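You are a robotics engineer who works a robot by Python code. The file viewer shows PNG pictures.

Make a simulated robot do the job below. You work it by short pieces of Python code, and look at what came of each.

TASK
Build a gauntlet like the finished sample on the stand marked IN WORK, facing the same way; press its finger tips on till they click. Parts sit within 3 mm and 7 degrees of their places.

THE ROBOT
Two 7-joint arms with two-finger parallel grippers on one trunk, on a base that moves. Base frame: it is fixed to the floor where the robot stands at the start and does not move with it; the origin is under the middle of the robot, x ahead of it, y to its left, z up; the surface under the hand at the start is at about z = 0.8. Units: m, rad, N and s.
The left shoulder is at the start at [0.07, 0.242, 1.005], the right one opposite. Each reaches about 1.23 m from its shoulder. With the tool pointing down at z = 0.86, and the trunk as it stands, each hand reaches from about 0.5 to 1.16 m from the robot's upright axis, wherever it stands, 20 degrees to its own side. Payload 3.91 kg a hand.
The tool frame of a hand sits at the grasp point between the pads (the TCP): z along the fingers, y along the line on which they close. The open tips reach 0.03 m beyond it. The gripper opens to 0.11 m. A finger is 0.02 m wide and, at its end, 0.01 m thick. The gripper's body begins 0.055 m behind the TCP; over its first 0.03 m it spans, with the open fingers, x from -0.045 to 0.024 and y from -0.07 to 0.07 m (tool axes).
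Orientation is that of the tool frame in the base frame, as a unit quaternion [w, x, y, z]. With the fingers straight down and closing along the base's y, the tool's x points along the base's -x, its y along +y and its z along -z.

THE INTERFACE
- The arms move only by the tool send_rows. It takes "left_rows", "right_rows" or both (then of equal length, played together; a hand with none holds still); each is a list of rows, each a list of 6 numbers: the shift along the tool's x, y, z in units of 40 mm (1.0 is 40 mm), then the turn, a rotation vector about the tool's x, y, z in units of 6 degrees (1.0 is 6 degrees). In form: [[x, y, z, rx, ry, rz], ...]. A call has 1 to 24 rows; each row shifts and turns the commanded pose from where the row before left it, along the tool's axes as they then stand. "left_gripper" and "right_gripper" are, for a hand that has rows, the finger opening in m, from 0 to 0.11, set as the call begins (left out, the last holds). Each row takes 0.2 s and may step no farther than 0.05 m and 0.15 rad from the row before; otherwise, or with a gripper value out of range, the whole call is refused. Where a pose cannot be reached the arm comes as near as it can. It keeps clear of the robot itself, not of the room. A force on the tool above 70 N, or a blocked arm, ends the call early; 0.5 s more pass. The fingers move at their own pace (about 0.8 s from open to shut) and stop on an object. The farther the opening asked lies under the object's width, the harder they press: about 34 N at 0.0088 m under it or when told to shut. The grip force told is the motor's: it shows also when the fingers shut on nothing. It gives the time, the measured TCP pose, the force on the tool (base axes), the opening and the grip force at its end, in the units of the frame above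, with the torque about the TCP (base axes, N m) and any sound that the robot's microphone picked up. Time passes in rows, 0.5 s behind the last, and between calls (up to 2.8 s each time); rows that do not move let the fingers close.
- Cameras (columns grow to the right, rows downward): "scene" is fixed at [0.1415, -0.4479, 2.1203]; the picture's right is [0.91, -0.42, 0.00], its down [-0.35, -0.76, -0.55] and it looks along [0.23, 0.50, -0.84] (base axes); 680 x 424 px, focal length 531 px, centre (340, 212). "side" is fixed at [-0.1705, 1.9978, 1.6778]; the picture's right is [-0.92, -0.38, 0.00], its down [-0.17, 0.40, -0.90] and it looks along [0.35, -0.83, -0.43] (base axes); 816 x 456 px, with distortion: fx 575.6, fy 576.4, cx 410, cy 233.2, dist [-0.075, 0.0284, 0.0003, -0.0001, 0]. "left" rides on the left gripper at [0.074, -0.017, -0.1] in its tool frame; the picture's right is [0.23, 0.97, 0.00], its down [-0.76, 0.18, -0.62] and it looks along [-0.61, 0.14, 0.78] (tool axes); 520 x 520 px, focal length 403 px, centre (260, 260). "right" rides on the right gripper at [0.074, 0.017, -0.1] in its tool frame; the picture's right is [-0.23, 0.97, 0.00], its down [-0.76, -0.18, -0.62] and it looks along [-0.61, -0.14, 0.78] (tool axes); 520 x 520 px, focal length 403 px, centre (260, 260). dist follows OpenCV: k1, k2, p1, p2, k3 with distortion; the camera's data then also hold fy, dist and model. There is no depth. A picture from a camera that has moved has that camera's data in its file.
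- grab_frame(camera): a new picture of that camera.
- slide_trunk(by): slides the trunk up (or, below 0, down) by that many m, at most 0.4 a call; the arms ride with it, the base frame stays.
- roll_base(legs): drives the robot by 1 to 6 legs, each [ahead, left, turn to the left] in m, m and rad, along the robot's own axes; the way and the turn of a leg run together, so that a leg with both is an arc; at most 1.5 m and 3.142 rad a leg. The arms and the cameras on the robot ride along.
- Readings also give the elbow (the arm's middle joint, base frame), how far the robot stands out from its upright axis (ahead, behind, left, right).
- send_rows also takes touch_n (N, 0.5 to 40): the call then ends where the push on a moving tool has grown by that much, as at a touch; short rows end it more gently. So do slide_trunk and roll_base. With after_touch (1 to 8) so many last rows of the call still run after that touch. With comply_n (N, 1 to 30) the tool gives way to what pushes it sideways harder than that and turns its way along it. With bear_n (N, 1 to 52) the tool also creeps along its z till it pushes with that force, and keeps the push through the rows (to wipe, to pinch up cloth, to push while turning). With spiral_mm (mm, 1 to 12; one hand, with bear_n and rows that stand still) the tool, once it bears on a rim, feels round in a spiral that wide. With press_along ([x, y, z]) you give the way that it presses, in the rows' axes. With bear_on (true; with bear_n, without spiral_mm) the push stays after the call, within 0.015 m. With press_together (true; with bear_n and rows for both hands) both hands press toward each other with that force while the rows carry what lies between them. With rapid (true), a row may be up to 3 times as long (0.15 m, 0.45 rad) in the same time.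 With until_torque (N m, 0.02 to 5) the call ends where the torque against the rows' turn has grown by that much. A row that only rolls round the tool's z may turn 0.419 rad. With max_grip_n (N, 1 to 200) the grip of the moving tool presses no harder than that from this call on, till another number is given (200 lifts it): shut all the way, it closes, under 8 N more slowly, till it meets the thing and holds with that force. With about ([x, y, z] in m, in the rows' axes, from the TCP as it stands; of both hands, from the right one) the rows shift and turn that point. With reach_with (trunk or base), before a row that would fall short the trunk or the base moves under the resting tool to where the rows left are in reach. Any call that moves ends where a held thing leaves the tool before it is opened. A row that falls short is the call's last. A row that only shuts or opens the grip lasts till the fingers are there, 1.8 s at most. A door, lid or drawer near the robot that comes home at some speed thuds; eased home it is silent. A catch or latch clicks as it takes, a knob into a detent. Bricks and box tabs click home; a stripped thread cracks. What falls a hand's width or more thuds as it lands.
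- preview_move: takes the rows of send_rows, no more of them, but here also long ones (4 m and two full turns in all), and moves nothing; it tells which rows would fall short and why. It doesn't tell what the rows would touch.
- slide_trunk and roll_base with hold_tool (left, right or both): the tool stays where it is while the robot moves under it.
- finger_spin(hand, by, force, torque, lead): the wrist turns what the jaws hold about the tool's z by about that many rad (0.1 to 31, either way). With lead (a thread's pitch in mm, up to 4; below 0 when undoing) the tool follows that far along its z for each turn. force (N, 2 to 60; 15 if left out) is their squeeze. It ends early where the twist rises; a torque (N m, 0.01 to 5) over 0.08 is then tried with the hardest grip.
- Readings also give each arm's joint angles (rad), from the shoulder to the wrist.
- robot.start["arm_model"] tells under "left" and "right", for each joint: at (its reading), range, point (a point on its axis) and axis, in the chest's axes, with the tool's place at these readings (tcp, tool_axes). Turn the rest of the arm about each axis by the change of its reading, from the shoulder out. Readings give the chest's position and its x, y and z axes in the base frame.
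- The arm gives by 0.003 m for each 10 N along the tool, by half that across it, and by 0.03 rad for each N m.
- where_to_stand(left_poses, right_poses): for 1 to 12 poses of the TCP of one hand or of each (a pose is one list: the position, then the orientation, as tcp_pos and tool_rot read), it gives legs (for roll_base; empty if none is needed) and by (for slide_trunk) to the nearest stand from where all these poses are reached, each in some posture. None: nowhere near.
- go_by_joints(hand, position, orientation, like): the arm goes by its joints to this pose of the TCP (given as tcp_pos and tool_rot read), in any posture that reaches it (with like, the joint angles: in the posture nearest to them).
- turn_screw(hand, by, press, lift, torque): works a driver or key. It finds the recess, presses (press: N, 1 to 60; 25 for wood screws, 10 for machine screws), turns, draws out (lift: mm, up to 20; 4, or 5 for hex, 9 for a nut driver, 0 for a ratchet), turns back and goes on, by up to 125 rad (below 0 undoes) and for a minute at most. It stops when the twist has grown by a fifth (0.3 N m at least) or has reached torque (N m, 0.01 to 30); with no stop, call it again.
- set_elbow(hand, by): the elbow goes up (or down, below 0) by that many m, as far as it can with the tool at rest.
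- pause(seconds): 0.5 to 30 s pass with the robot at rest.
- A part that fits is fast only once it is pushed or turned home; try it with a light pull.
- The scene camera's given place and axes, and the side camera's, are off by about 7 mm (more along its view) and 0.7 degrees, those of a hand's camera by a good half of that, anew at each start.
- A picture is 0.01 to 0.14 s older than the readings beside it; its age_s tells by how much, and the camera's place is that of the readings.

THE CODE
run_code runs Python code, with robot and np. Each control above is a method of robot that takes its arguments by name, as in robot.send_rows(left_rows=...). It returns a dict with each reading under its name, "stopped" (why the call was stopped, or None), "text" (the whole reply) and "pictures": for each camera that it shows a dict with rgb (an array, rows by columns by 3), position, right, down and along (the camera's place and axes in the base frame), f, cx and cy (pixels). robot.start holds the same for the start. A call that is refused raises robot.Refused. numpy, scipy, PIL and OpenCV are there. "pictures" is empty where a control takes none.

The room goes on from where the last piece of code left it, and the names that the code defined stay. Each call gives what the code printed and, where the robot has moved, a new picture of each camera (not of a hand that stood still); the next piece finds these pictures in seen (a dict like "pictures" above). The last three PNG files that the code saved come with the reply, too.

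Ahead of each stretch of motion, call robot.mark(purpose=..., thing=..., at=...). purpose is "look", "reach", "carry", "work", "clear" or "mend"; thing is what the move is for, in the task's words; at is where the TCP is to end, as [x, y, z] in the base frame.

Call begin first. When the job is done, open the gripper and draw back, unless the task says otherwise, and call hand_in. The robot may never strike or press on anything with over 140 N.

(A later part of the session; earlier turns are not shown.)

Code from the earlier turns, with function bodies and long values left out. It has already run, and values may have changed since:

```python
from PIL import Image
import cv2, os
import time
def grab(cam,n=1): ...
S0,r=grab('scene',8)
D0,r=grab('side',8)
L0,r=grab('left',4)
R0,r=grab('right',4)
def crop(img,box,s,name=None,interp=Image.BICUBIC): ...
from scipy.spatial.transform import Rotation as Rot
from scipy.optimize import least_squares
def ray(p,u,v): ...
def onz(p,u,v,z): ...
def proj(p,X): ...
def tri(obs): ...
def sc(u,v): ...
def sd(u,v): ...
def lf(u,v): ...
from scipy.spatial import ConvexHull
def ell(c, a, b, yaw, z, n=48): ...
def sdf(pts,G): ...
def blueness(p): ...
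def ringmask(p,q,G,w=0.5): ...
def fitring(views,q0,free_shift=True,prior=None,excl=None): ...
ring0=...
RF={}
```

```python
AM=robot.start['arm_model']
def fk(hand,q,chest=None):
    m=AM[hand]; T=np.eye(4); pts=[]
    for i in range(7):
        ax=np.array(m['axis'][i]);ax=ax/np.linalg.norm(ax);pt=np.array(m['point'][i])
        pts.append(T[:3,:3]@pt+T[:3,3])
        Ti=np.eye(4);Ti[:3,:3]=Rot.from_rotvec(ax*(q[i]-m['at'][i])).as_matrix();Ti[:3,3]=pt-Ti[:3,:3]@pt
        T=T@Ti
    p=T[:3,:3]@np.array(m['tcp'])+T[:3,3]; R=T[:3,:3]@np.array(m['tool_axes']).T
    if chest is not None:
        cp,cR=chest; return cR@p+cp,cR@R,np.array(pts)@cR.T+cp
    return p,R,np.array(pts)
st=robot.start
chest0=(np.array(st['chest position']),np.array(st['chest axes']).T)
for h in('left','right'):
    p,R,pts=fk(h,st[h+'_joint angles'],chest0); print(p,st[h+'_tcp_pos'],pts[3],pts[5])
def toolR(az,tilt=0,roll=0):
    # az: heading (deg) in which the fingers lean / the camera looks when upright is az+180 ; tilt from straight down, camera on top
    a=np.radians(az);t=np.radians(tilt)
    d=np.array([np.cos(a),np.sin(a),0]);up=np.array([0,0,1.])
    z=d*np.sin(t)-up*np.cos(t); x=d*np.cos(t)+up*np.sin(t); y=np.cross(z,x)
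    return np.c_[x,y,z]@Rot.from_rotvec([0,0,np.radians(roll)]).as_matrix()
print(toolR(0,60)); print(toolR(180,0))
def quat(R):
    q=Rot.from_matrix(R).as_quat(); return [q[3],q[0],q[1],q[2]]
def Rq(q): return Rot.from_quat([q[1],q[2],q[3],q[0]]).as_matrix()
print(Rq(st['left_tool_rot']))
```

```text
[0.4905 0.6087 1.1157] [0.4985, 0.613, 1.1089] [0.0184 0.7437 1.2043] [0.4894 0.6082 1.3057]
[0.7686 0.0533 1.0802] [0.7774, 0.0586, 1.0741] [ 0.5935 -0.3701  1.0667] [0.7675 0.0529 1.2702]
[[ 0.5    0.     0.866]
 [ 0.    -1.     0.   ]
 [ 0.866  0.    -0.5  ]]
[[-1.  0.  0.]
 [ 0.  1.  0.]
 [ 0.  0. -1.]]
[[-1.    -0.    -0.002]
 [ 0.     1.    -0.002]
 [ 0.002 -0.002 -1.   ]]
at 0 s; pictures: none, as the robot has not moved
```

```python
def ik(hand,p,R,q0,chest,wq=0.02):
    rg=np.array(AM[hand]['range']); mid=rg.mean(1); half=(rg[:,1]-rg[:,0])/2
    def res(q):
        pp,RR,_=fk(hand,q,chest)
        return np.r_[(pp-p)*10,Rot.from_matrix(RR@R.T).as_rotvec()*3,(q-q0)*wq,((q-mid)/half)**5*0.04]
    s=least_squares(res,np.clip(q0,rg[:,0]+1e-3,rg[:,1]-1e-3),bounds=(rg[:,0],rg[:,1]),max_nfev=40)
    return s.x,np.linalg.norm(s.fun[:3])/10,np.linalg.norm(s.fun[3:6])/3
def slerp(R0,R1,s): return Rot.from_rotvec(Rot.from_matrix(R1@R0.T).as_rotvec()*s).as_matrix()@R0
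def simchain(hand,keys,dz,q=None,off=(0,0),n=4):
    ch=(chest0[0]+[off[0],off[1],dz],chest0[1])
    q=np.array(st[hand+'_joint angles']) if q is None else q
    p0,R0,_=fk(hand,q,ch)
    rg=np.array(AM[hand]['range'])
    for name,p,R in keys:
        p=np.array(p,float)
        for s in np.linspace(0,1,n+1)[1:]:
            q,e,er=ik(hand,p0+(p-p0)*s,slerp(R0,R,s),q,ch)
        p0,R0=p,R
        pts=fk(hand,q,ch)[2]
        print(f'{name:10s} err {e:.3f} {er:.2f} margin {np.minimum(q-rg[:,0],rg[:,1]-q).min():.2f}',q.round(2),'elbow',pts[3].round(2))
    return q
KR=[('mid',(0.65,0.05,1.0),toolR(90,10)),('r1',(0.53,0.053,0.827),toolR(10.8,52)),('r1up',(0.348,0.57,1.08),toolR(111.5,52)),('r1dn',(0.348,0.57,0.84),toolR(111.5,52)),
 ('tray',(0.55,-0.15,0.84),toolR(80,0)),('top',(0.342,0.585,1.18),toolR(111.5,0)),('fin',(0.68,-0.1,0.88),toolR(117,0)),('finR',(0.37,0.51,0.9),toolR(111.5,0)),('fin2',(0.68,-0.1,0.88),toolR(-63,0)),('finL',(0.31,0.66,0.9),toolR(111.5,0))]
KL=[('mid',(0.35,0.7,1.1),toolR(280,10)),('r2',(0.27,0.785,0.827),toolR(8.5,52)),('up',(0.327,0.58,1.08),toolR(21.5,52)),('dn',(0.327,0.58,0.87),toolR(21.5,52)),('r3',(0.39,0.985,0.827),toolR(-37,52)),
('r5',(0.47,0.68,0.835),toolR(-60,0)),('r5p',(0.342,0.585,0.975),toolR(-68.5,0)),('hand',(0.7,0.585,0.88),toolR(-60,0)),('handp',(0.342,0.585,1.12),toolR(-68.5,0))]
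for dz in (0,0.15,0.3):
    print('dz',dz); simchain('right',KR,dz); print(); simchain('left',KL,dz)
```

```text
dz 0
mid        err 0.000 0.00 margin 0.60 [ 2.03  0.49 -1.76  1.91 -1.14  1.3  -0.21] elbow [ 0.52 -0.46  1.22]
r1         err 0.000 0.00 margin 0.05 [ 1.82  0.36 -1.94  2.47 -2.49  1.58  2.04] elbow [ 0.58 -0.4   1.12]
r1up       err 0.000 0.00 margin 0.10 [ 1.87 -0.3  -1.42  1.61 -1.27  0.71 -0.01] elbow [ 0.55 -0.05  1.16]
r1dn       err 0.000 0.00 margin 0.09 [ 1.49 -0.31 -1.61  1.67 -1.7   0.66  0.07] elbow [ 0.57 -0.04  0.96]
tray       err 0.000 0.00 margin 0.20 [ 1.81  0.87 -1.78  2.31 -1.47  1.45  0.02] elbow [ 0.44 -0.63  1.09]
top        err 0.059 0.12 margin 0.00 [ 2.5  -0.4  -1.57  1.3  -0.65  1.35 -0.3 ] elbow [0.36 0.   1.39]
fin        err 0.000 0.00 margin 0.52 [ 1.92  0.68 -1.87  1.99 -1.35  1.4  -0.79] elbow [ 0.49 -0.56  1.15]
finR       err 0.025 0.05 margin 0.00 [ 1.84 -0.4  -1.57  1.57 -1.32  1.41  0.01] elbow [0.54 0.   1.13]
fin2       err 0.000 0.00 margin 0.52 [ 1.94  0.68 -1.89  1.99 -1.34  1.38  2.34] elbow [ 0.49 -0.55  1.15]
finL       err 0.144 0.28 margin 0.00 [ 1.86 -0.4  -1.57  1.58 -1.33  1.17  0.03] elbow [0.53 0.   1.14]

mid        err 0.000 0.00 margin 0.32 [ 0.86  2.24 -0.69  1.99  2.24 -1.61  1.72] elbow [-0.15  0.68  1.24]
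r2         err 0.000 0.00 margin 0.09 [ 1.1   2.47 -1.64  2.23  2.23 -0.19  2.5 ] elbow [-0.29  0.61  1.18]
up         err 0.055 0.36 margin 0.00 [ 1.02  2.57 -1.    2.4   2.28 -0.48  3.  ] elbow [-0.29  0.56  1.25]
dn         err 0.066 0.13 margin 0.00 [ 0.44  2.51 -1.23  2.51  2.64  0.29  2.61] elbow [-0.1   0.59  1.39]
r3         err 0.000 0.00 margin 0.55 [ 1.89  2.   -1.81  1.35  2.31 -1.36  1.77] elbow [-0.11  0.75  0.94]
r5         err 0.000 0.00 margin 0.44 [ 1.29  1.82 -1.3   2.08  1.63 -1.53  2.36] elbow [-0.02  0.78  1.04]
r5p        err 0.000 0.00 margin 0.15 [ 0.92  2.18 -0.79  2.36  1.97 -1.47  2.25] elbow [-0.14  0.7   1.2 ]
hand       err 0.000 0.00 margin 0.43 [-0.5   2.14  0.23  1.76  2.02 -1.17  2.4 ] elbow [0.25 0.69 1.25]
handp      err 0.000 0.00 margin 0.30 [ 0.82  2.26 -0.48  2.21  2.2  -1.64  2.18] elbow [-0.15  0.67  1.26]
dz 0.15
mid        err 0.000 0.00 margin 0.54 [ 1.79  0.5  -1.76  1.97 -1.4   1.25 -0.13] elbow [ 0.55 -0.47  1.26]
r1         err 0.000 0.00 margin 0.07 [ 1.6   0.31 -2.13  2.37 -2.8   1.6   2.1 ] elbow [ 0.59 -0.38  1.15]
r1up       err 0.000 0.00 margin 0.09 [ 1.6  -0.32 -1.51  1.67 -1.59  0.71  0.07] elbow [ 0.57 -0.04  1.17]
r1dn       err 0.000 0.00 margin 0.11 [ 1.09 -0.29 -1.62  1.6  -1.95  0.77 -0.1 ] elbow [ 0.52 -0.05  0.92]
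tray       err 0.000 0.00 margin 0.24 [ 1.48  0.87 -1.75  2.28 -1.78  1.42  0.03] elbow [ 0.45 -0.63  1.11]
top        err 0.071 0.14 margin 0.00 [ 2.22 -0.4  -1.57  1.48 -0.95  1.24 -0.12] elbow [0.45 0.   1.45]
fin        err 0.000 0.00 margin 0.53 [ 1.67  0.68 -1.86  1.98 -1.59  1.33 -0.75] elbow [ 0.51 -0.56  1.19]
finR       err 0.026 0.06 margin 0.00 [ 1.36 -0.4  -1.57  1.58 -1.77  1.6   0.02] elbow [0.54 0.   1.05]
fin2       err 0.000 0.00 margin 0.53 [ 1.6   0.7  -1.77  1.98 -1.63  1.39  2.39] elbow [ 0.51 -0.56  1.16]
finL       err 0.142 0.29 margin 0.00 [ 1.29 -0.4  -1.57  1.58 -1.85  1.39  0.03] elbow [0.53 0.   1.02]

mid        err 0.000 0.00 margin 0.37 [ 0.92  2.2  -0.98  2.11  2.08 -1.39  1.72] elbow [-0.15  0.7   1.35]
r2         err 0.000 0.00 margin 0.24 [ 1.25  2.32 -1.97  2.14  2.21 -0.02  2.32] elbow [-0.26  0.66  1.25]
up         err 0.067 0.13 margin 0.00 [ 0.56  2.57 -1.18  2.51  2.86  0.18  2.42] elbow [-0.15  0.57  1.53]
dn         err 0.037 0.05 margin 0.00 [ 0.25  2.14 -1.36  2.51  2.55  0.8   2.48] elbow [0.01 0.72 1.41]
r3         err 0.000 0.00 margin 0.39 [ 2.11  2.01 -2.17  1.27  2.31 -1.26  1.6 ] elbow [-0.09  0.74  1.03]
r5         err 0.000 0.00 margin 0.47 [ 1.35  1.77 -1.65  2.04  1.47 -1.29  2.38] elbow [0.   0.78 1.17]
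r5p        err 0.000 0.00 margin 0.09 [ 1.13  2.06 -1.25  2.42  1.65 -1.37  2.33] elbow [-0.13  0.74  1.26]
hand       err 0.000 0.00 margin 0.48 [ 1.15  1.32 -1.23  1.75  1.46 -1.52  2.52] elbow [0.23 0.76 1.1 ]
handp      err 0.000 0.00 margin 0.15 [ 0.98  2.15 -0.83  2.36  1.95 -1.51  2.27] elbow [-0.14  0.71  1.33]
dz 0.3
mid        err 0.000 0.00 margin 0.57 [ 1.53  0.49 -1.75  1.95 -1.66  1.22 -0.11] elbow [ 0.56 -0.47  1.28]
r1         err 0.000 0.00 margin 0.00 [ 1.66 -0.02 -2.55  2.18 -2.86  1.46  2.57] elbow [ 0.61 -0.21  1.32]
r1up       err 0.000 0.00 margin 0.10 [ 1.27 -0.3  -1.58  1.65 -1.85  0.77 -0.  ] elbow [ 0.55 -0.05  1.16]
r1dn       err 0.000 0.00 margin 0.14 [ 0.81 -0.26 -1.62  1.45 -2.04  0.76 -0.36] elbow [ 0.44 -0.07  0.95]
tray       err 0.000 0.00 margin 0.36 [ 1.18  0.84 -1.73  2.15 -2.04  1.35 -0.01] elbow [ 0.43 -0.62  1.15]
top        err 0.084 0.17 margin 0.00 [ 1.78 -0.4  -1.57  1.58 -1.39  1.31  0.03] elbow [0.54 0.   1.41]
fin        err 0.000 0.00 margin 0.62 [ 1.41  0.66 -1.84  1.89 -1.81  1.27 -0.75] elbow [ 0.51 -0.55  1.23]
finR       err 0.014 0.03 margin 0.00 [ 0.95 -0.4  -1.57  1.46 -2.17  1.71 -0.13] elbow [0.46 0.   1.03]
fin2       err 0.000 0.00 margin 0.61 [ 1.26  0.68 -1.65  1.89 -1.89  1.39  2.35] elbow [ 0.49 -0.55  1.17]
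finL       err 0.126 0.27 margin 0.00 [ 0.84 -0.4  -1.57  1.48 -2.29  1.51 -0.14] elbow [0.43 0.   0.98]

mid        err 0.000 0.00 margin 0.37 [ 0.81  2.14 -1.19  2.15  1.94 -1.09  1.7 ] elbow [-0.11  0.72  1.5 ]
r2         err 0.000 0.00 margin 0.20 [ 1.62  2.26 -2.36  1.97  2.15  0.01  2.18] elbow [-0.25  0.68  1.26]
up         err 0.056 0.09 margin 0.00 [ 0.35  2.28 -1.34  2.51  2.56  0.59  2.53] elbow [-0.03  0.68  1.61]
dn         err 0.000 0.00 margin 0.10 [ 0.17  1.82 -1.42  2.41  2.54  1.05  2.36] elbow [0.06 0.78 1.4 ]
r3         err 0.065 0.40 margin 0.00 [-1.15  2.06 -0.73  1.43  1.49  1.26  3.  ] elbow [0.29 0.73 1.37]
r5         err 0.008 0.06 margin 0.00 [-1.03  2.57 -0.53  1.96  1.5   0.2   3.  ] elbow [0.47 0.55 1.51]
r5p        err 0.000 0.00 margin 0.14 [ 0.01  2.16 -0.85  2.37  1.46 -0.59  2.54] elbow [0.09 0.71 1.58]
hand       err 0.000 0.00 margin 0.50 [ 0.56  1.15 -0.7   1.67  1.21 -1.51  2.45] elbow [0.22 0.73 1.12]
handp      err 0.000 0.00 margin 0.09 [ 0.73  2.15 -1.02  2.42  1.71 -1.13  2.31] elbow [-0.09  0.71  1.52]
at 0 s; pictures: none, as the robot has not moved
```

```python
nv=np.array([np.cos(np.radians(17.65)),np.sin(np.radians(17.65)),0]); tv=np.array([-nv[1],nv[0],0])
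def nt(X): return np.array([X@nv,X@tv,X[2]])
X,e=tri([(S0,375+670/9,75+460/9),(D0,305+328/8,125+113/8)]); print('board corner',X,nt(X),e)
print('sample',nt(np.array([.793,.370,.8])),'wall',nt(onz(S0,170+940/4,40+390/4,.795)))
for nm,(u,v) in dict(t1=(328,373),t2=(675,168),t3=(707,890),f1tip=(873,305),f1b=(768,335),f2b=(922,528)).items():
    X=onz(S0,365+u/7,250+v/7,0.805 if nm[0]=='t' else 0.83); print(nm,X,nt(X))
def rodr(ax,a):
    K=np.array([[0,-ax[2],ax[1]],[ax[2],0,-ax[0]],[-ax[1],ax[0],0]]); return np.eye(3)+np.sin(a)*K+(1-np.cos(a))*K@K
AMn={h:dict(ax=np.array(AM[h]['axis'])/np.linalg.norm(AM[h]['axis'],axis=1)[:,None],pt=np.array(AM[h]['point']),at=np.array(AM[h]['at']),tcp=np.array(AM[h]['tcp']),R=np.array(AM[h]['tool_axes']).T,rg=np.array(AM[h]['range'])) for h in AM}
def fkj(h,q):
    m=AMn[h];R=np.eye(3);t=np.zeros(3);P=[];A=[]
    for i in range(7):
        P.append(R@m['pt'][i]+t);A.append(R@m['ax'][i])
        Ri=rodr(m['ax'][i],q[i]-m['at'][i]); t=t+R@(m['pt'][i]-Ri@m['pt'][i]);R=R@Ri
    p=R@m['tcp']+t;P=np.array(P);A=np.array(A)
    return p,R@m['R'],np.r_[np.cross(A,p-P).T,A.T],P
def ik2(h,p,R,q,it=12):
    rg=AMn[h]['rg'];mid=rg.mean(1);half=(rg[:,1]-rg[:,0])/2
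    for k in range(it):
        pp,RR,J,P=fkj(h,q)
        e=np.r_[p-pp,cv2.Rodrigues(R@RR.T)[0].ravel()]
        Ji=J.T@np.linalg.inv(J@J.T+1e-4*np.eye(6))
        g=-((q-mid)/half)**5*0.25*(k<it-3)
        dq=Ji@e+(np.eye(7)-Ji@J)@g
        dq*=min(1,0.4/np.abs(dq).max()) if np.abs(dq).max()>0 else 1
        q=np.clip(q+dq,rg[:,0],rg[:,1])
    return q,np.linalg.norm(e[:3])+0.2*np.linalg.norm(e[3:]),P
def chain(h,keys,base,verbose=False,q=None,n=3):
    bx,by,bh,dz=base; Rb=Rot.from_rotvec([0,0,np.radians(bh)]).as_matrix(); cp=np.array([bx,by,1.005+dz])+Rb@[0.009,0,0]
    q=AMn[h]['at'].copy() if q is None else q; rg=AMn[h]['rg']; p0,R0,_,_=fkj(h,q); out=[]
    for name,p,R in keys:
        p=Rb.T@(np.array(p)-cp);R=Rb.T@R
        for s in np.linspace(0,1,n+1)[1:]: q,e,P=ik2(h,p0+(p-p0)*s,slerp(R0,R,s),q,7)
        p0,R0=p,R; mg=np.minimum(q-rg[:,0],rg[:,1]-q).min()-e*10
        out.append(mg)
        if verbose: print(f'{name:8s} e {e:.3f} m {mg:.2f}',q.round(2),'elbow',(Rb@P[3]+cp).round(2))
    return np.array(out)
KR=[('mid',(0.65,0.05,1.0),toolR(110,10)),('r1',(0.53,0.053,0.827),toolR(10.8,52)),('r1up',(0.348,0.57,1.08),toolR(111.5,52)),('r1dn',(0.348,0.57,0.84),toolR(111.5,52)),
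 ('fin',(0.68,-0.1,0.88),toolR(117,0)),('finR',(0.37,0.51,0.9),toolR(111.5,0)),('mid',(0.6,0.1,1),toolR(30,0)),('fin2',(0.72,-0.18,0.88),toolR(-63,0)),('mid',(0.6,0.1,1),toolR(30,0)),('finL',(0.31,0.66,0.9),toolR(111.5,0)),('tray',(0.56,-0.2,0.84),toolR(100,0)),('top',(0.342,0.585,1.18),toolR(111.5,0))]
t=time.time();res=[]
for bn in(-0.05,-0.15,-0.25):
  for bt in(0.0,0.12,0.24,0.36):
    for bh in(18,33,48):
      for dz in(0.0,0.2):
        b=bn*nv+bt*tv; base=(b[0],b[1],bh,dz)
        a=chain('right',KR,base);c=chain('left',KL,base)
        res.append((min(a.min(),c.min()),bn,bt,bh,dz,a.min(),KR[a.argmin()][0],c.min(),KL[c.argmin()][0]))
res.sort(reverse=True)
for r in res[:15]: print([round(x,2) if not isinstance(x,str) else x for x in r])
print(time.time()-t)
```

```text
board corner [0.7864 0.2792 1.101 ] [0.834  0.0277 1.101 ] [array([ 0.4, -0.6]), array([0.4, 0.3])]
sample [0.8679 0.1121 0.8   ] wall [0.9363 0.2416 0.795 ]
t1 [ 0.5528 -0.0112  0.805 ] [ 0.5234 -0.1783  0.805 ]
t2 [0.7185 0.0076 0.805 ] [ 0.687  -0.2106  0.805 ]
t3 [ 0.5791 -0.238   0.805 ] [ 0.4797 -0.4024  0.805 ]
f1tip [ 0.7449 -0.0813  0.83  ] [ 0.6852 -0.3033  0.83  ]
f1b [ 0.7023 -0.0751  0.83  ] [ 0.6465 -0.2845  0.83  ]
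f2b [ 0.7119 -0.163   0.83  ] [ 0.629  -0.3712  0.83  ]
[np.float64(-0.84), -0.05, 0.0, 18, 0.2, np.float64(-0.84), 'finL', np.float64(-0.31), 'up']
[np.float64(-1.06), -0.05, 0.24, 18, 0.2, np.float64(-0.93), 'r1', np.float64(-1.06), 'up']
[np.float64(-1.1), -0.15, 0.0, 18, 0.0, np.float64(-1.09), 'finL', np.float64(-1.1), 'up']
[np.float64(-1.13), -0.05, 0.0, 18, 0.0, np.float64(-0.74), 'finL', np.float64(-1.13), 'up']
[np.float64(-1.54), -0.05, 0.12, 18, 0.0, np.float64(-0.58), 'r1', np.float64(-1.54), 'dn']
[np.float64(-2.08), -0.05, 0.0, 33, 0.0, np.float64(-1.08), 'r1', np.float64(-2.08), 'hand']
[np.float64(-2.09), -0.15, 0.12, 18, 0.0, np.float64(0.13), 'r1', np.float64(-2.09), 'up']
[np.float64(-2.64), -0.15, 0.24, 18, 0.0, np.float64(0.14), 'r1', np.float64(-2.64), 'hand']
[np.float64(-2.74), -0.15, 0.12, 18, 0.2, np.float64(-0.54), 'r1', np.float64(-2.74), 'hand']
[np.float64(-2.95), -0.05, 0.12, 33, 0.0, np.float64(-1.61), 'r1', np.float64(-2.95), 'hand']
[np.float64(-3.22), -0.05, 0.24, 18, 0.0, np.float64(-0.47), 'r1', np.float64(-3.22), 'dn']
[np.float64(-3.34), -0.25, 0.12, 18, 0.0, np.float64(0.11), 'finL', np.float64(-3.34), 'hand']
[np.float64(-3.39), -0.15, 0.0, 18, 0.2, np.float64(-1.18), 'finL', np.float64(-3.39), 'r3']
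[np.float64(-3.44), -0.25, 0.0, 18, 0.0, np.float64(-2.2), 'finL', np.float64(-3.44), 'dn']
[np.float64(-3.6), -0.15, 0.24, 18, 0.2, np.float64(-0.44), 'r1', np.float64(-3.6), 'hand']
15.69815731048584
at 0 s; pictures: none, as the robot has not moved
```

```python
X,e=tri([sc(238,80),sd(114,1062)]);print('bottle base',X,nt(X),e)
X,e=tri([sc(175,135),sd(263,1045)]);print('bobbin',X,nt(X),e)
X,e=tri([sc(175,265),sd(455,915)]);print('brass',X,nt(X),e)
KL=[('mid',(0.35,0.75,1.0),toolR(240,20)),('r2',(0.286,0.80,0.827),toolR(-81.5,52)),('up',(0.336,0.6,1.08),toolR(-68.5,52)),('dn',(0.336,0.6,0.87),toolR(-68.5,52)),('r3',(0.39,0.985,0.827),toolR(-70,52)),
('up3',(0.327,0.59,1.08),toolR(-11.5,52)),('dn3',(0.327,0.59,0.9),toolR(-11.5,52)),
('r5',(0.47,0.68,0.835),toolR(-60,0)),('r5p',(0.342,0.585,0.975),toolR(-68.5,0)),('hand',(0.7,0.585,0.88),toolR(-60,0)),('handp',(0.342,0.585,1.12),toolR(-68.5,0))]
t=time.time();res=[]
for bn in(-0.05,-0.12,-0.2):
  for bt in(0.06,0.15,0.24,0.33):
    for bh in(10,20,30,40):
      for dz in(-0.1,0.05,0.2):
        b=bn*nv+bt*tv; base=(b[0],b[1],bh,dz)
        a=chain('right',KR,base);c=chain('left',KL,base)
        res.append((min(a.min(),c.min()),bn,bt,bh,dz,a.min(),KR[a.argmin()][0],c.min(),KL[c.argmin()][0]))
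res.sort(reverse=True)
for r in res[:15]: print([round(float(x),2) if not isinstance(x,str) else x for x in r])
r=res[0];b=r[1]*nv+r[2]*tv
chain('right',KR,(b[0],b[1],r[3],r[4]),True);chain('left',KL,(b[0],b[1],r[3],r[4]),True)
```

```text
bottle base [0.4204 1.108  0.8036] [0.7366 0.9284 0.8036] [array([ 1.8, -1.8]), array([3.5, 1.7])]
bobbin [0.347  1.0612 0.8044] [0.6525 0.906  0.8044] [array([ 2. , -1.8]), array([3.8, 1.6])]
brass [0.296  0.9029 0.8069] [0.5558 0.7706 0.8069] [array([ 1.5, -1.2]), array([2.3, 0.9])]
[-0.04, -0.12, 0.15, 10.0, -0.1, 0.07, 'finL', -0.04, 'hand']
[-0.06, -0.12, 0.15, 10.0, 0.05, 0.07, 'finL', -0.06, 'hand']
[-0.58, -0.05, 0.15, 10.0, -0.1, -0.11, 'r1', -0.58, 'dn3']
[-0.85, -0.05, 0.15, 10.0, 0.05, 0.01, 'r1', -0.85, 'dn3']
[-0.89, -0.05, 0.06, 20.0, -0.1, -0.58, 'r1', -0.89, 'up3']
[-0.89, -0.05, 0.06, 20.0, 0.05, -0.36, 'r1', -0.89, 'up3']
[-0.89, -0.05, 0.15, 10.0, 0.2, -0.85, 'r1', -0.89, 'up3']
[-0.95, -0.05, 0.06, 10.0, -0.1, -0.95, 'finL', -0.21, 'up3']
[-1.02, -0.05, 0.06, 10.0, 0.05, -1.02, 'finL', -0.1, 'up3']
[-1.06, -0.12, 0.06, 20.0, -0.1, 0.06, 'r1', -1.06, 'hand']
[-1.11, -0.05, 0.06, 10.0, 0.2, -1.11, 'finL', 0.0, 'up3']
[-1.11, -0.05, 0.24, 10.0, -0.1, 0.0, 'r1', -1.11, 'dn3']
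[-1.2, -0.12, 0.06, 10.0, 0.05, -1.2, 'finL', 0.08, 'hand']
[-1.23, -0.12, 0.06, 10.0, -0.1, -1.23, 'finL', 0.02, 'up3']
[-1.25, -0.05, 0.15, 20.0, -0.1, -0.79, 'r1', -1.25, 'up3']
mid      e 0.000 m 0.33 [ 1.96  0.74 -1.6   1.61 -1.14  1.68 -0.83] elbow [ 0.4  -0.39  1.07]
r1       e 0.000 m 0.13 [ 1.77  0.94 -1.71  2.38 -2.37  1.41  1.52] elbow [ 0.36 -0.47  0.97]
r1up     e 0.000 m 0.49 [ 1.82  0.09 -1.3   1.62 -1.13  0.95 -0.2 ] elbow [ 0.47 -0.04  1.05]
r1dn     e 0.000 m 0.53 [ 1.6   0.13 -1.52  1.77 -1.37  0.73 -0.19] elbow [ 0.49 -0.06  0.93]
fin      e 0.000 m 0.32 [ 1.87  0.94 -1.68  1.69 -1.38  1.69 -1.11] elbow [ 0.35 -0.47  1.01]
finR     e 0.000 m 0.37 [ 1.98 -0.03 -1.65  1.59 -1.16  1.48 -0.18] elbow [0.43 0.01 1.12]
mid      e 0.000 m 0.39 [ 2.16  0.64 -1.84  1.7  -1.09  1.61  0.66] elbow [ 0.38 -0.35  1.15]
fin2     e 0.000 m 0.40 [ 2.04  0.97 -1.94  1.58 -1.31  1.6   1.84] elbow [ 0.33 -0.49  1.04]
mid      e 0.000 m 0.32 [ 2.07  0.66 -1.71  1.7  -1.16  1.69  0.69] elbow [ 0.4  -0.35  1.12]
finL     e 0.000 m 0.07 [ 1.96 -0.33 -1.61  1.27 -1.17  1.53 -0.18] elbow [0.37 0.16 1.1 ]
tray     e 0.000 m 0.34 [ 1.95  1.23 -1.78  2.   -1.39  1.66 -0.8 ] elbow [ 0.24 -0.58  0.98]
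top      e 0.000 m 0.17 [ 2.29 -0.23 -1.55  1.07 -0.87  1.76 -0.39] elbow [0.31 0.1  1.25]
mid      e 0.000 m 0.35 [-0.2   2.13  0.24  1.72  2.44 -1.65  1.13] elbow [-0.12  0.81  1.19]
r2       e 0.000 m 0.19 [ 0.34  1.79 -0.47  1.78  2.67 -1.41  1.49] elbow [-0.23  0.88  1.02]
up       e 0.000 m 0.34 [ 1.06  1.27 -0.33  1.98  2.27 -1.53  2.66] elbow [-0.05  0.89  0.86]
dn       e 0.000 m 0.38 [ 0.57  1.58 -0.42  2.13  2.36 -1.09  2.2 ] elbow [-0.19  0.89  0.92]
r3       e 0.000 m 0.19 [ 0.78  1.29 -0.41  1.18  2.17 -1.82  1.74] elbow [-0.08  0.89  0.82]
up3      e 0.000 m -0.00 [ 0.36  2.47 -0.17  2.28  2.54 -0.37  3.  ] elbow [-0.3   0.67  1.31]
dn3      e 0.000 m 0.06 [ 0.11  2.49 -0.33  2.45  2.62  0.07  2.75] elbow [-0.2   0.68  1.33]
r5       e 0.000 m 0.25 [-0.53  2.32  0.32  1.83  2.16 -1.14  2.36] elbow [0.02 0.77 1.22]
r5p      e 0.000 m 0.36 [-0.2   2.2   0.41  2.09  2.19 -1.4   2.43] elbow [-0.11  0.79  1.23]
hand     e 0.004 m -0.04 [-0.98  2.57  0.8   1.28  2.18 -1.36  2.37] elbow [0.22 0.69 1.15]
handp    e 0.000 m 0.32 [-0.22  2.19  0.66  1.91  2.28 -1.68  2.43] elbow [-0.11  0.79  1.23]
at 0 s; pictures: none, as the robot has not moved
```

```python
qLf=AMn['left']['at'].copy(); qLf[4]-=np.pi; qLf[5]*=-1; qLf[6]-=np.pi
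print(fkj('left',qLf)[:2],fkj('left',AMn['left']['at'])[:2])
KL=[('mid',(0.35,0.75,1.0),toolR(240,20)),('r2',(0.286,0.80,0.827),toolR(-81.5,52)),('up',(0.336,0.6,1.08),toolR(-68.5,52)),('dn',(0.336,0.6,0.87),toolR(-68.5,52)),('r3',(0.39,0.985,0.827),toolR(-40,52)),
('up3',(0.327,0.59,1.08),toolR(18.5,52)),('dn3',(0.327,0.59,0.9),toolR(18.5,52)),
('r5',(0.47,0.68,0.835),toolR(-60,0)),('r5p',(0.342,0.585,0.975),toolR(-68.5,0)),('hand',(0.7,0.585,0.88),toolR(-60,0)),('handp',(0.342,0.585,1.12),toolR(-68.5,0))]
t=time.time();res=[]
qs=np.array([1.8,0.9,-1.7,1.9,-1.4,1.5,-0.8])
for bn in(-0.06,-0.12,-0.18,-0.24):
  for bt in(0.08,0.16,0.24,0.32):
    for bh in(5,18,31):
      for dz in(0.0,0.15):
        b=bn*nv+bt*tv; base=(b[0],b[1],bh,dz)
        a=chain('right',KR,base);c=chain('left',KL,base,q=qs.copy())
        res.append((min(a.min(),c.min()),bn,bt,bh,dz,a.min(),KR[a.argmin()][0],c.min(),KL[c.argmin()][0]))
res.sort(reverse=True)
for r in res[:15]: print([round(float(x),2) if not isinstance(x,str) else x for x in r])
r=res[0];b=r[1]*nv+r[2]*tv
chain('right',KR,(b[0],b[1],r[3],r[4]),True);chain('left',KL,(b[0],b[1],r[3],r[4]),True,q=qs.copy())
```

```text
(array([0.4816, 0.6047, 0.1173]), array([[-0.9999, -0.0003,  0.014 ],
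       [-0.0002,  1.    ,  0.0073],
       [-0.014 ,  0.0073, -0.9999]])) (array([0.4817, 0.6046, 0.1173]), array([[-0.9999, -0.0003,  0.0142],
       [-0.0002,  1.    ,  0.0072],
       [-0.0142,  0.0072, -0.9999]]))
[0.27, -0.24, 0.32, 18.0, 0.0, 0.28, 'top', 0.27, 'mid']
[0.22, -0.24, 0.24, 18.0, 0.0, 0.29, 'top', 0.22, 'mid']
[0.17, -0.24, 0.16, 18.0, 0.0, 0.21, 'finL', 0.17, 'mid']
[0.15, -0.24, 0.32, 5.0, 0.0, 0.24, 'finL', 0.15, 'dn3']
[0.14, -0.18, 0.32, 18.0, 0.0, 0.25, 'r1', 0.14, 'dn3']
[0.13, -0.18, 0.16, 18.0, 0.0, 0.19, 'r1', 0.13, 'dn3']
[0.12, -0.24, 0.08, 31.0, 0.0, 0.21, 'r1', 0.12, 'hand']
[0.12, -0.18, 0.32, 31.0, 0.0, 0.15, 'mid', 0.12, 'hand']
[0.12, -0.18, 0.24, 18.0, 0.0, 0.21, 'r1', 0.12, 'dn3']
[0.11, -0.18, 0.24, 31.0, 0.0, 0.11, 'r1', 0.24, 'dn3']
[0.1, -0.24, 0.32, 5.0, 0.15, 0.14, 'r1', 0.1, 'dn3']
[0.09, -0.24, 0.32, 18.0, 0.15, 0.09, 'r1', 0.14, 'dn3']
[0.08, -0.18, 0.08, 31.0, 0.0, 0.08, 'r1', 0.16, 'mid']
[0.08, -0.24, 0.24, 5.0, 0.0, 0.08, 'finL', 0.14, 'dn3']
[0.08, -0.24, 0.24, 5.0, 0.15, 0.08, 'finL', 0.11, 'dn3']
mid      e 0.000 m 0.31 [ 1.81  0.95 -1.6   1.34 -1.31  1.7  -1.18] elbow [ 0.27 -0.27  1.09]
r1       e 0.000 m 0.37 [ 1.47  1.31 -1.59  2.13 -2.49  1.05  1.23] elbow [ 0.14 -0.41  0.99]
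r1up     e 0.000 m 0.81 [ 1.66  0.5  -1.34  1.71 -1.07  1.01 -0.46] elbow [ 0.35 -0.05  1.06]
r1dn     e 0.000 m 0.74 [ 1.39  0.54 -1.44  1.77 -1.27  0.83 -0.57] elbow [ 0.35 -0.07  0.93]
fin      e 0.000 m 0.37 [ 1.67  1.07 -1.61  1.3  -1.54  1.64 -1.5 ] elbow [ 0.23 -0.33  1.03]
finR     e 0.000 m 0.47 [ 1.76  0.39 -1.67  1.7  -1.39  1.53 -0.34] elbow [0.35 0.01 1.1 ]
mid      e 0.000 m 0.34 [ 1.95  0.92 -1.8   1.51 -1.35  1.67  0.37] elbow [ 0.26 -0.26  1.13]
fin2     e 0.000 m 0.43 [ 1.78  1.05 -1.81  1.1  -1.46  1.58  1.45] elbow [ 0.24 -0.32  1.06]
mid      e 0.000 m 0.30 [ 1.9   0.92 -1.72  1.51 -1.38  1.71  0.38] elbow [ 0.27 -0.27  1.12]
finL     e 0.000 m 0.51 [ 1.79  0.11 -1.7   1.5  -1.34  1.49 -0.27] elbow [0.33 0.16 1.12]
tray     e 0.000 m 0.43 [ 1.76  1.37 -1.76  1.61 -1.53  1.58 -1.19] elbow [ 0.12 -0.43  1.03]
top      e 0.000 m 0.28 [ 2.1   0.19 -1.63  1.37 -1.07  1.72 -0.43] elbow [0.28 0.1  1.28]
mid      e 0.000 m 0.27 [ 1.83  0.84 -1.65  1.53 -1.04  1.74 -1.66] elbow [-0.09  0.96  1.11]
r2       e 0.000 m 0.76 [ 1.47  1.14 -1.56  1.65 -0.72  1.25 -1.41] elbow [-0.23  1.01  0.98]
up       e 0.000 m 0.68 [ 1.74  0.95 -1.43  1.84 -0.86  1.06 -0.67] elbow [-0.14  0.98  1.07]
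dn       e 0.000 m 0.61 [ 1.45  0.98 -1.46  1.9  -1.02  0.88 -0.81] elbow [-0.15  0.99  0.97]
r3       e 0.000 m 1.05 [ 1.33  1.11 -1.35  1.36 -0.94  0.96 -1.01] elbow [-0.22  1.01  0.95]
up3      e 0.000 m 0.35 [ 1.84  0.83 -1.48  2.17 -2.13  1.5   1.35] elbow [-0.09  0.95  1.12]
dn3      e 0.000 m 0.27 [ 1.68  0.85 -1.68  2.24 -2.43  1.39  1.51] elbow [-0.09  0.96  1.05]
r5       e 0.000 m 0.54 [ 1.71  0.61 -1.77  1.46 -1.43  1.47 -0.54] elbow [0.02 0.89 1.07]
r5p      e 0.000 m 0.43 [ 1.9   0.7  -1.71  1.81 -1.3   1.58 -0.41] elbow [-0.04  0.91  1.15]
hand     e 0.000 m 0.28 [ 1.65 -0.06 -1.75  0.31 -1.37  1.6  -0.99] elbow [0.2  0.58 1.05]
handp    e 0.000 m 0.30 [ 2.08  0.65 -1.7   1.69 -1.14  1.7  -0.47] elbow [-0.05  0.89  1.23]
at 0 s; pictures: none, as the robot has not moved
```

```python
for nm,(p,u,v) in dict(leg=(D0,800,398),cab1=(D0,765,316),cab2=(D0,640,300),legS=(S0,10,102),benchleg=(S0,338,362),benchleg2=(S0,240,247),base=(D0,556,437)).items():
    X=onz(p,u,v,0);print(nm,X,nt(X))
print('table corner',onz(S0,3,30,0.78))
for bn,bt,bh in[(-0.2,0.28,22),(-0.2,0.3,18),(-0.21,0.27,20)]:
    b=bn*nv+bt*tv;print(b,bh)
    print(chain('right',KR,(b[0],b[1],bh,0)).round(2));print(chain('left',KL,(b[0],b[1],bh,0),q=qs.copy()).round(2))
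import inspect
print([m for m in dir(robot) if not m.startswith('_')])
w=robot.where_to_stand(left_poses=[list(p)+quat(R) for _,p,R in KL[1:]],right_poses=[list(p)+quat(R) for _,p,R in KR[1:]])
print(w)
Image.fromarray(D0['rgb']).resize((1632,912),Image.BICUBIC).save('a.png')
Image.fromarray(S0['rgb']).resize((1360,848),Image.BICUBIC).save('b.png')
```

```text
leg [-1.0103 -0.3571  0.    ] [-1.071 -0.034  0.   ]
cab1 [-0.9502 -1.0112  0.    ] [-1.212  -0.6756  0.    ]
cab2 [-0.3161 -0.9266  0.    ] [-0.5821 -0.7872  0.    ]
legS [-0.6303  2.2286  0.    ] [0.075  2.3148 0.    ]
benchleg [0.4112 0.1576 0.    ] [0.4396 0.0255 0.    ]
benchleg2 [0.2248 0.8271 0.    ] [0.465 0.72  0.   ]
base [-0.0614  0.2524  0.    ] [0.0181 0.2591 0.    ]
table corner [-0.3288  1.661   0.78  ]
[-0.2755  0.2062  0.    ] 22
[0.3  0.24 0.7  0.63 0.34 0.47 0.31 0.4  0.27 0.52 0.4  0.29]
[0.26 0.73 0.63 0.56 1.02 0.29 0.21 0.54 0.43 0.45 0.31]
[-0.2815  0.2252  0.    ] 18
[0.31 0.28 0.72 0.66 0.36 0.48 0.33 0.42 0.3  0.49 0.42 0.3 ]
[0.27 0.77 0.59 0.52 1.06 0.26 0.18 0.53 0.42 0.45 0.3 ]
[-0.282   0.1936  0.    ] 20
[0.32 0.27 0.75 0.69 0.36 0.48 0.33 0.42 0.3  0.48 0.41 0.29]
[0.25 0.72 0.64 0.57 1.   0.29 0.21 0.53 0.41 0.44 0.3 ]
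['Refused', 'start']
{'stopped': None, 'text': 'legs: [[-0.15, 0.075, 0.0], [0.0, 0.0, 0.262]]\nby: 0.1', 'legs': [[-0.15, 0.075, 0.0], [0.0, 0.0, 0.262]], 'by': 0.1, 'pictures': {}}
at 0 s; pictures: scene, side, a.png, b.png
```

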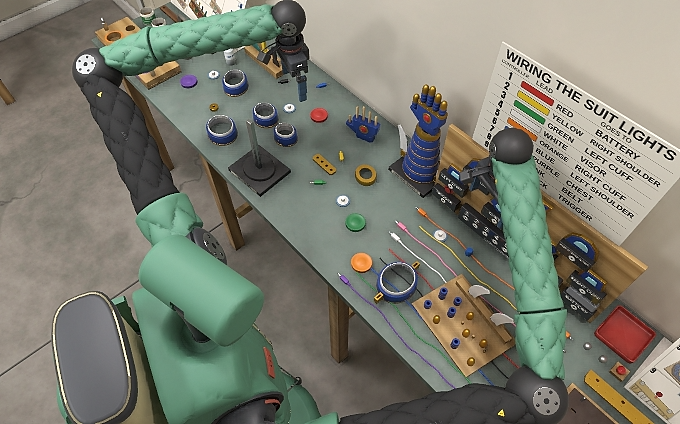

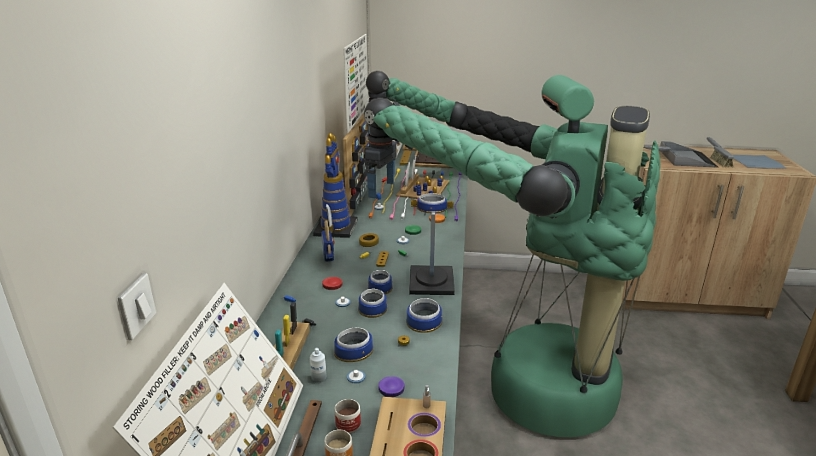

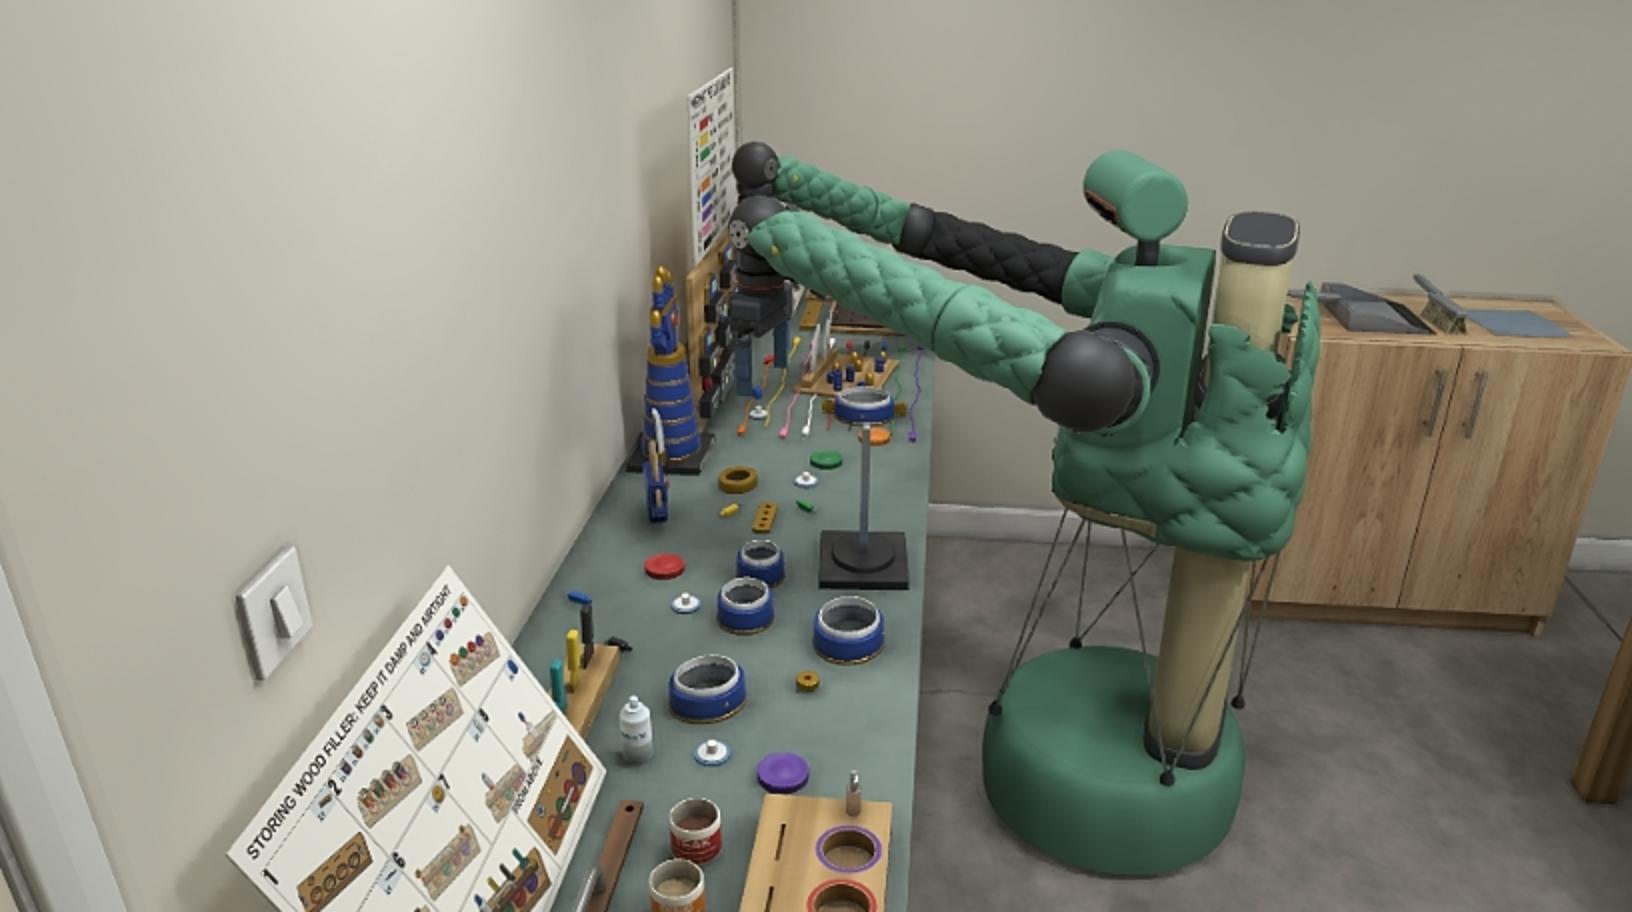

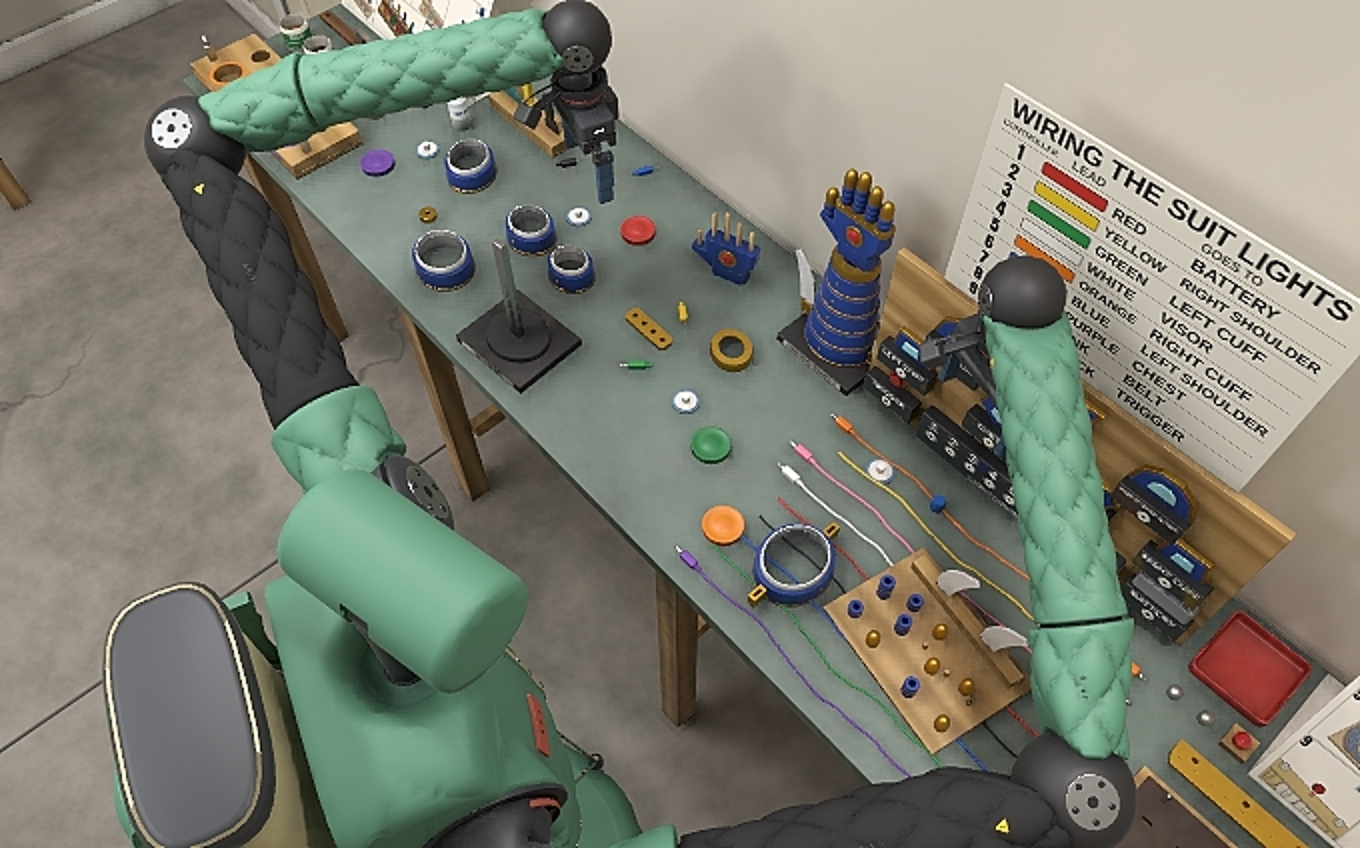

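```python
LOG=[]
def show(r,keys=('tcp_pos','tool_rot','ft_force','ft_torque','finger_gap','gripper_force','joint angles'),hands=('left','right')):
    for h in hands:
        print(h,' | '.join(f"{k}={r.get(h+'_'+k)}" for k in keys))
    print('stopped:',r['stopped'],'clock',r.get('clock'))
robot.mark(purpose='reach',thing='place at the bench before the stand marked IN WORK',at=[0.432,0.521,1.074])
r=robot.roll_base(legs=[[-0.24,0.246,0.349]])
print(r['text']); last=r
```

```text
clock: 2.9
left_tcp_pos: [-0.0167, 0.9492, 1.1081]
left_tool_rot: [-0.001, -0.173, 0.985, -0.001]
left_ft_force: [0.0, -0.6, 0.9]
left_ft_torque: [-0.01, 0.01, 0.02]
left_finger_gap: 0.1098
left_gripper_force: 0.2
left_joint angles: [0.435, 1.96, -0.098, 1.983, 2.042, -1.738, 0.347]
left_elbow: [-0.5141, 0.9058, 1.2059]
right_tcp_pos: [0.4333, 0.5211, 1.0716]
right_tool_rot: [0.0, -0.174, 0.985, -0.001]
right_ft_force: [0.2, -0.4, -0.1]
right_ft_torque: [0.0, 0.02, -0.01]
right_finger_gap: 0.11
right_gripper_force: 0.0
right_joint angles: [1.66, 0.3, -1.185, 1.527, -1.501, 1.981, -1.883]
right_elbow: [0.406, 0.06, 1.0668]
trunk travel left (down, up): [-0.45, 0.49]
robot x, y, heading: [-0.2747, 0.2008, 0.343]
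stands out: [0.836, 0.27, 0.841, 0.457]
chest position: [-0.2709, 0.2092, 1.0032]
chest axes: [[0.9397, 0.3418, -0.0079], [-0.3418, 0.9397, -0.0038], [0.0061, 0.0063, 1.0]]
at 3 s; pictures: scene, right, left, side
```

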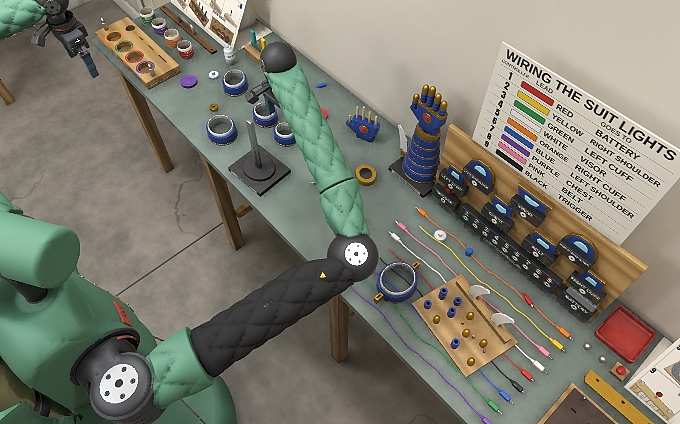

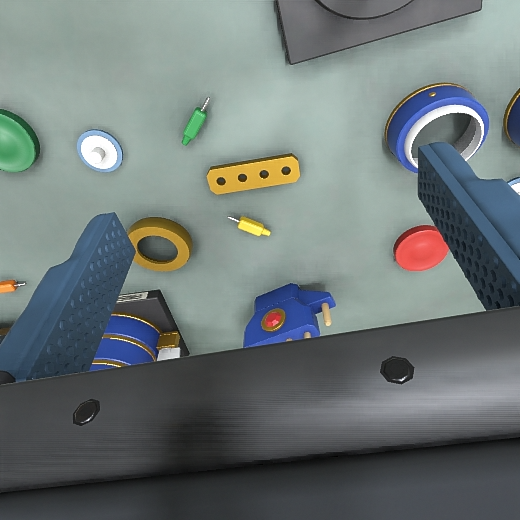

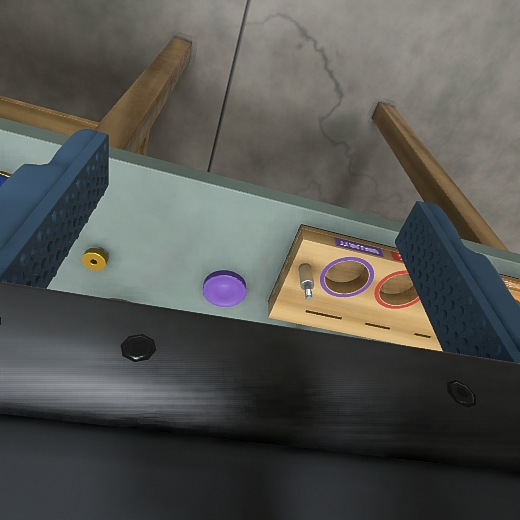

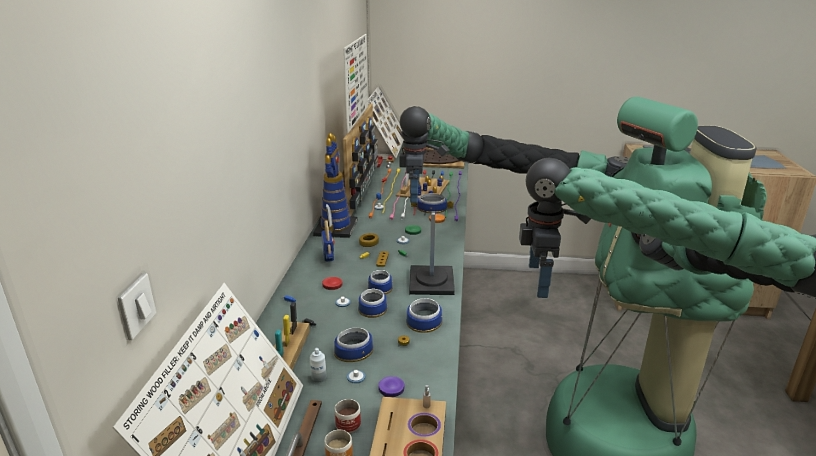

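```python
V={'S0':dict(S0,cam='scene'),'D0':dict(D0,cam='side'),'L0':dict(L0,cam='left'),'R0':dict(R0,cam='right')}
def pose(h,r=None):
    r=r or last
    return np.array(r[h+'_tcp_pos'],float),Rq(r[h+'_tool_rot'])
def snap(name,cam,n=3):
    p,_=grab(cam,n); p['cam']=cam
    if cam in('left','right'): p['tool']=pose(cam); p['gap']=last[cam+'_finger_gap']
    V[name]=p; return p
snap('R1','right');snap('L1','left');snap('S1','scene',6);snap('D1','side',6)
def ang(R0,R1): return np.linalg.norm(Rot.from_matrix(R1@R0.T).as_rotvec())
def dense(p0,R0,wps,blend=0.06):
    P=[np.array(p0,float)]+[np.array(w[0],float) for w in wps]; Rs=[R0]+[w[1] for w in wps]
    B=[0]+[(w[2] if len(w)>2 else blend) for w in wps]
    n=len(P)-1; L=[max(np.linalg.norm(P[i+1]-P[i]),ang(Rs[i],Rs[i+1])*0.3,1e-6) for i in range(n)]
    def at(i,s): return P[i]+(P[i+1]-P[i])*s,slerp(Rs[i],Rs[i+1],s)
    fin=[0]+[min(0.5,B[i]/L[i]) for i in range(1,n)]; fout=[min(0.5,B[i+1]/L[i]) for i in range(n-1)]+[0]
    out=[]
    for i in range(n):
        for s in np.linspace(fin[i],1-fout[i],30): out.append(at(i,s))
        if i<n-1:
            a=at(i,1-fout[i]);c=at(i+1,fin[i+1]);b=(P[i+1],Rs[i+1])
            for s in np.linspace(0,1,20)[1:-1]:
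                ab=(a[0]+(b[0]-a[0])*s,slerp(a[1],b[1],s));bc=(b[0]+(c[0]-b[0])*s,slerp(b[1],c[1],s))
                out.append((ab[0]+(bc[0]-ab[0])*s,slerp(ab[1],bc[1],s)))
    return out
def plan(p0,R0,wps,v=0.042,w=0.135,blend=0.06,nrows=None,ramp=2):
    D=dense(p0,R0,wps,blend)
    c=np.r_[0,np.cumsum([max(np.linalg.norm(D[i+1][0]-D[i][0])/v,ang(D[i][1],D[i+1][1])/w)+1e-9 for i in range(len(D)-1)])]
    def prof(N):
        k=np.arange(N); return np.minimum(1,np.minimum((k+1)/(ramp+1),(N-k)/(ramp+1)))
    N=1
    while prof(N).sum()<c[-1]: N+=1
    if nrows: N=max(N,nrows)
    s=np.cumsum(prof(N));s=s/s[-1]*c[-1]; out=[]
    for x in s:
        i=min(max(np.searchsorted(c,x)-1,0),len(D)-2);f=np.clip((x-c[i])/(c[i+1]-c[i]),0,1)
        out.append((D[i][0]+(D[i+1][0]-D[i][0])*f,slerp(D[i][1],D[i+1][1],f)))
    return out
def torows(p0,R0,poses):
    rows=[]
    for p,R in poses:
        rows.append([float(x) for x in np.r_[R0.T@(p-p0)/0.04,np.degrees(Rot.from_matrix(R0.T@R).as_rotvec())/6]]);p0,R0=p,R
    return rows
def sounds(r):
    return {k:v for k,v in r.items() if k not in st and k!='pictures'}
def move(h,wps,grip=None,preview=False,quiet=False,v=0.042,w=0.135,blend=0.06,nrows=None,ramp=2,tail=0,**kw):
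    global last
    p0,R0=pose(h); ps=plan(p0,R0,wps,v,w,blend,nrows,ramp); rows=torows(p0,R0,ps)+[[0.]*6]*tail
    if preview:
        k=int(np.ceil(len(rows)/24)); sub=ps[k-1::k] if len(ps)%k==0 else ps[k-1::k]+[ps[-1]]
        r=robot.preview_move(**{h+'_rows':torows(p0,R0,sub[:24])}); print(len(rows),'rows;',r['text']); return ps
    k=int(np.ceil(len(rows)/24)); sz=int(np.ceil(len(rows)/k))
    for i in range(0,len(rows),sz):
        a={h+'_rows':rows[i:i+sz]}
        if grip is not None and i==0: a[h+'_gripper']=grip
        last=robot.send_rows(**a,**kw); LOG.append({k:v for k,v in last.items() if k!='pictures'})
        if last['stopped']: break
    if not quiet: rep(h,wps[-1],len(rows))
    return last
def rep(h,wp=None,n=None):
    p,R=pose(h); s=f"{h} p={p} F={last[h+'_ft_force']} T={last[h+'_ft_torque']} gap={last[h+'_finger_gap']} gf={last[h+'_gripper_force']} q={np.round(last[h+'_joint angles'],2)}"
    if wp is not None: s+=f" err={(p-wp[0])*1000} mm rot={np.degrees(Rot.from_matrix(R@wp[1].T).as_rotvec()).round(2)} rows={n}"
    print(s,'stopped:',last['stopped'],sounds(last))
def gp(c,az,tilt,s=0.02):
    R=toolR(az,tilt); return np.array(c,float)-R[:,2]*s,R
c1=np.array([0.5447,0.0563,0.815])
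wA=[((0.53,0.12,1.02),toolR(100,8))]
move('right',wA,preview=True)
pg,Rg=gp(c1,10.8,50)
move('right',wA+[(pg+[0,0,0.08],Rg),(pg,Rg)],preview=True);
```

```text
15 rows; every row is in reach
29 rows; every row is in reach
at 3 s; pictures: scene, side
```

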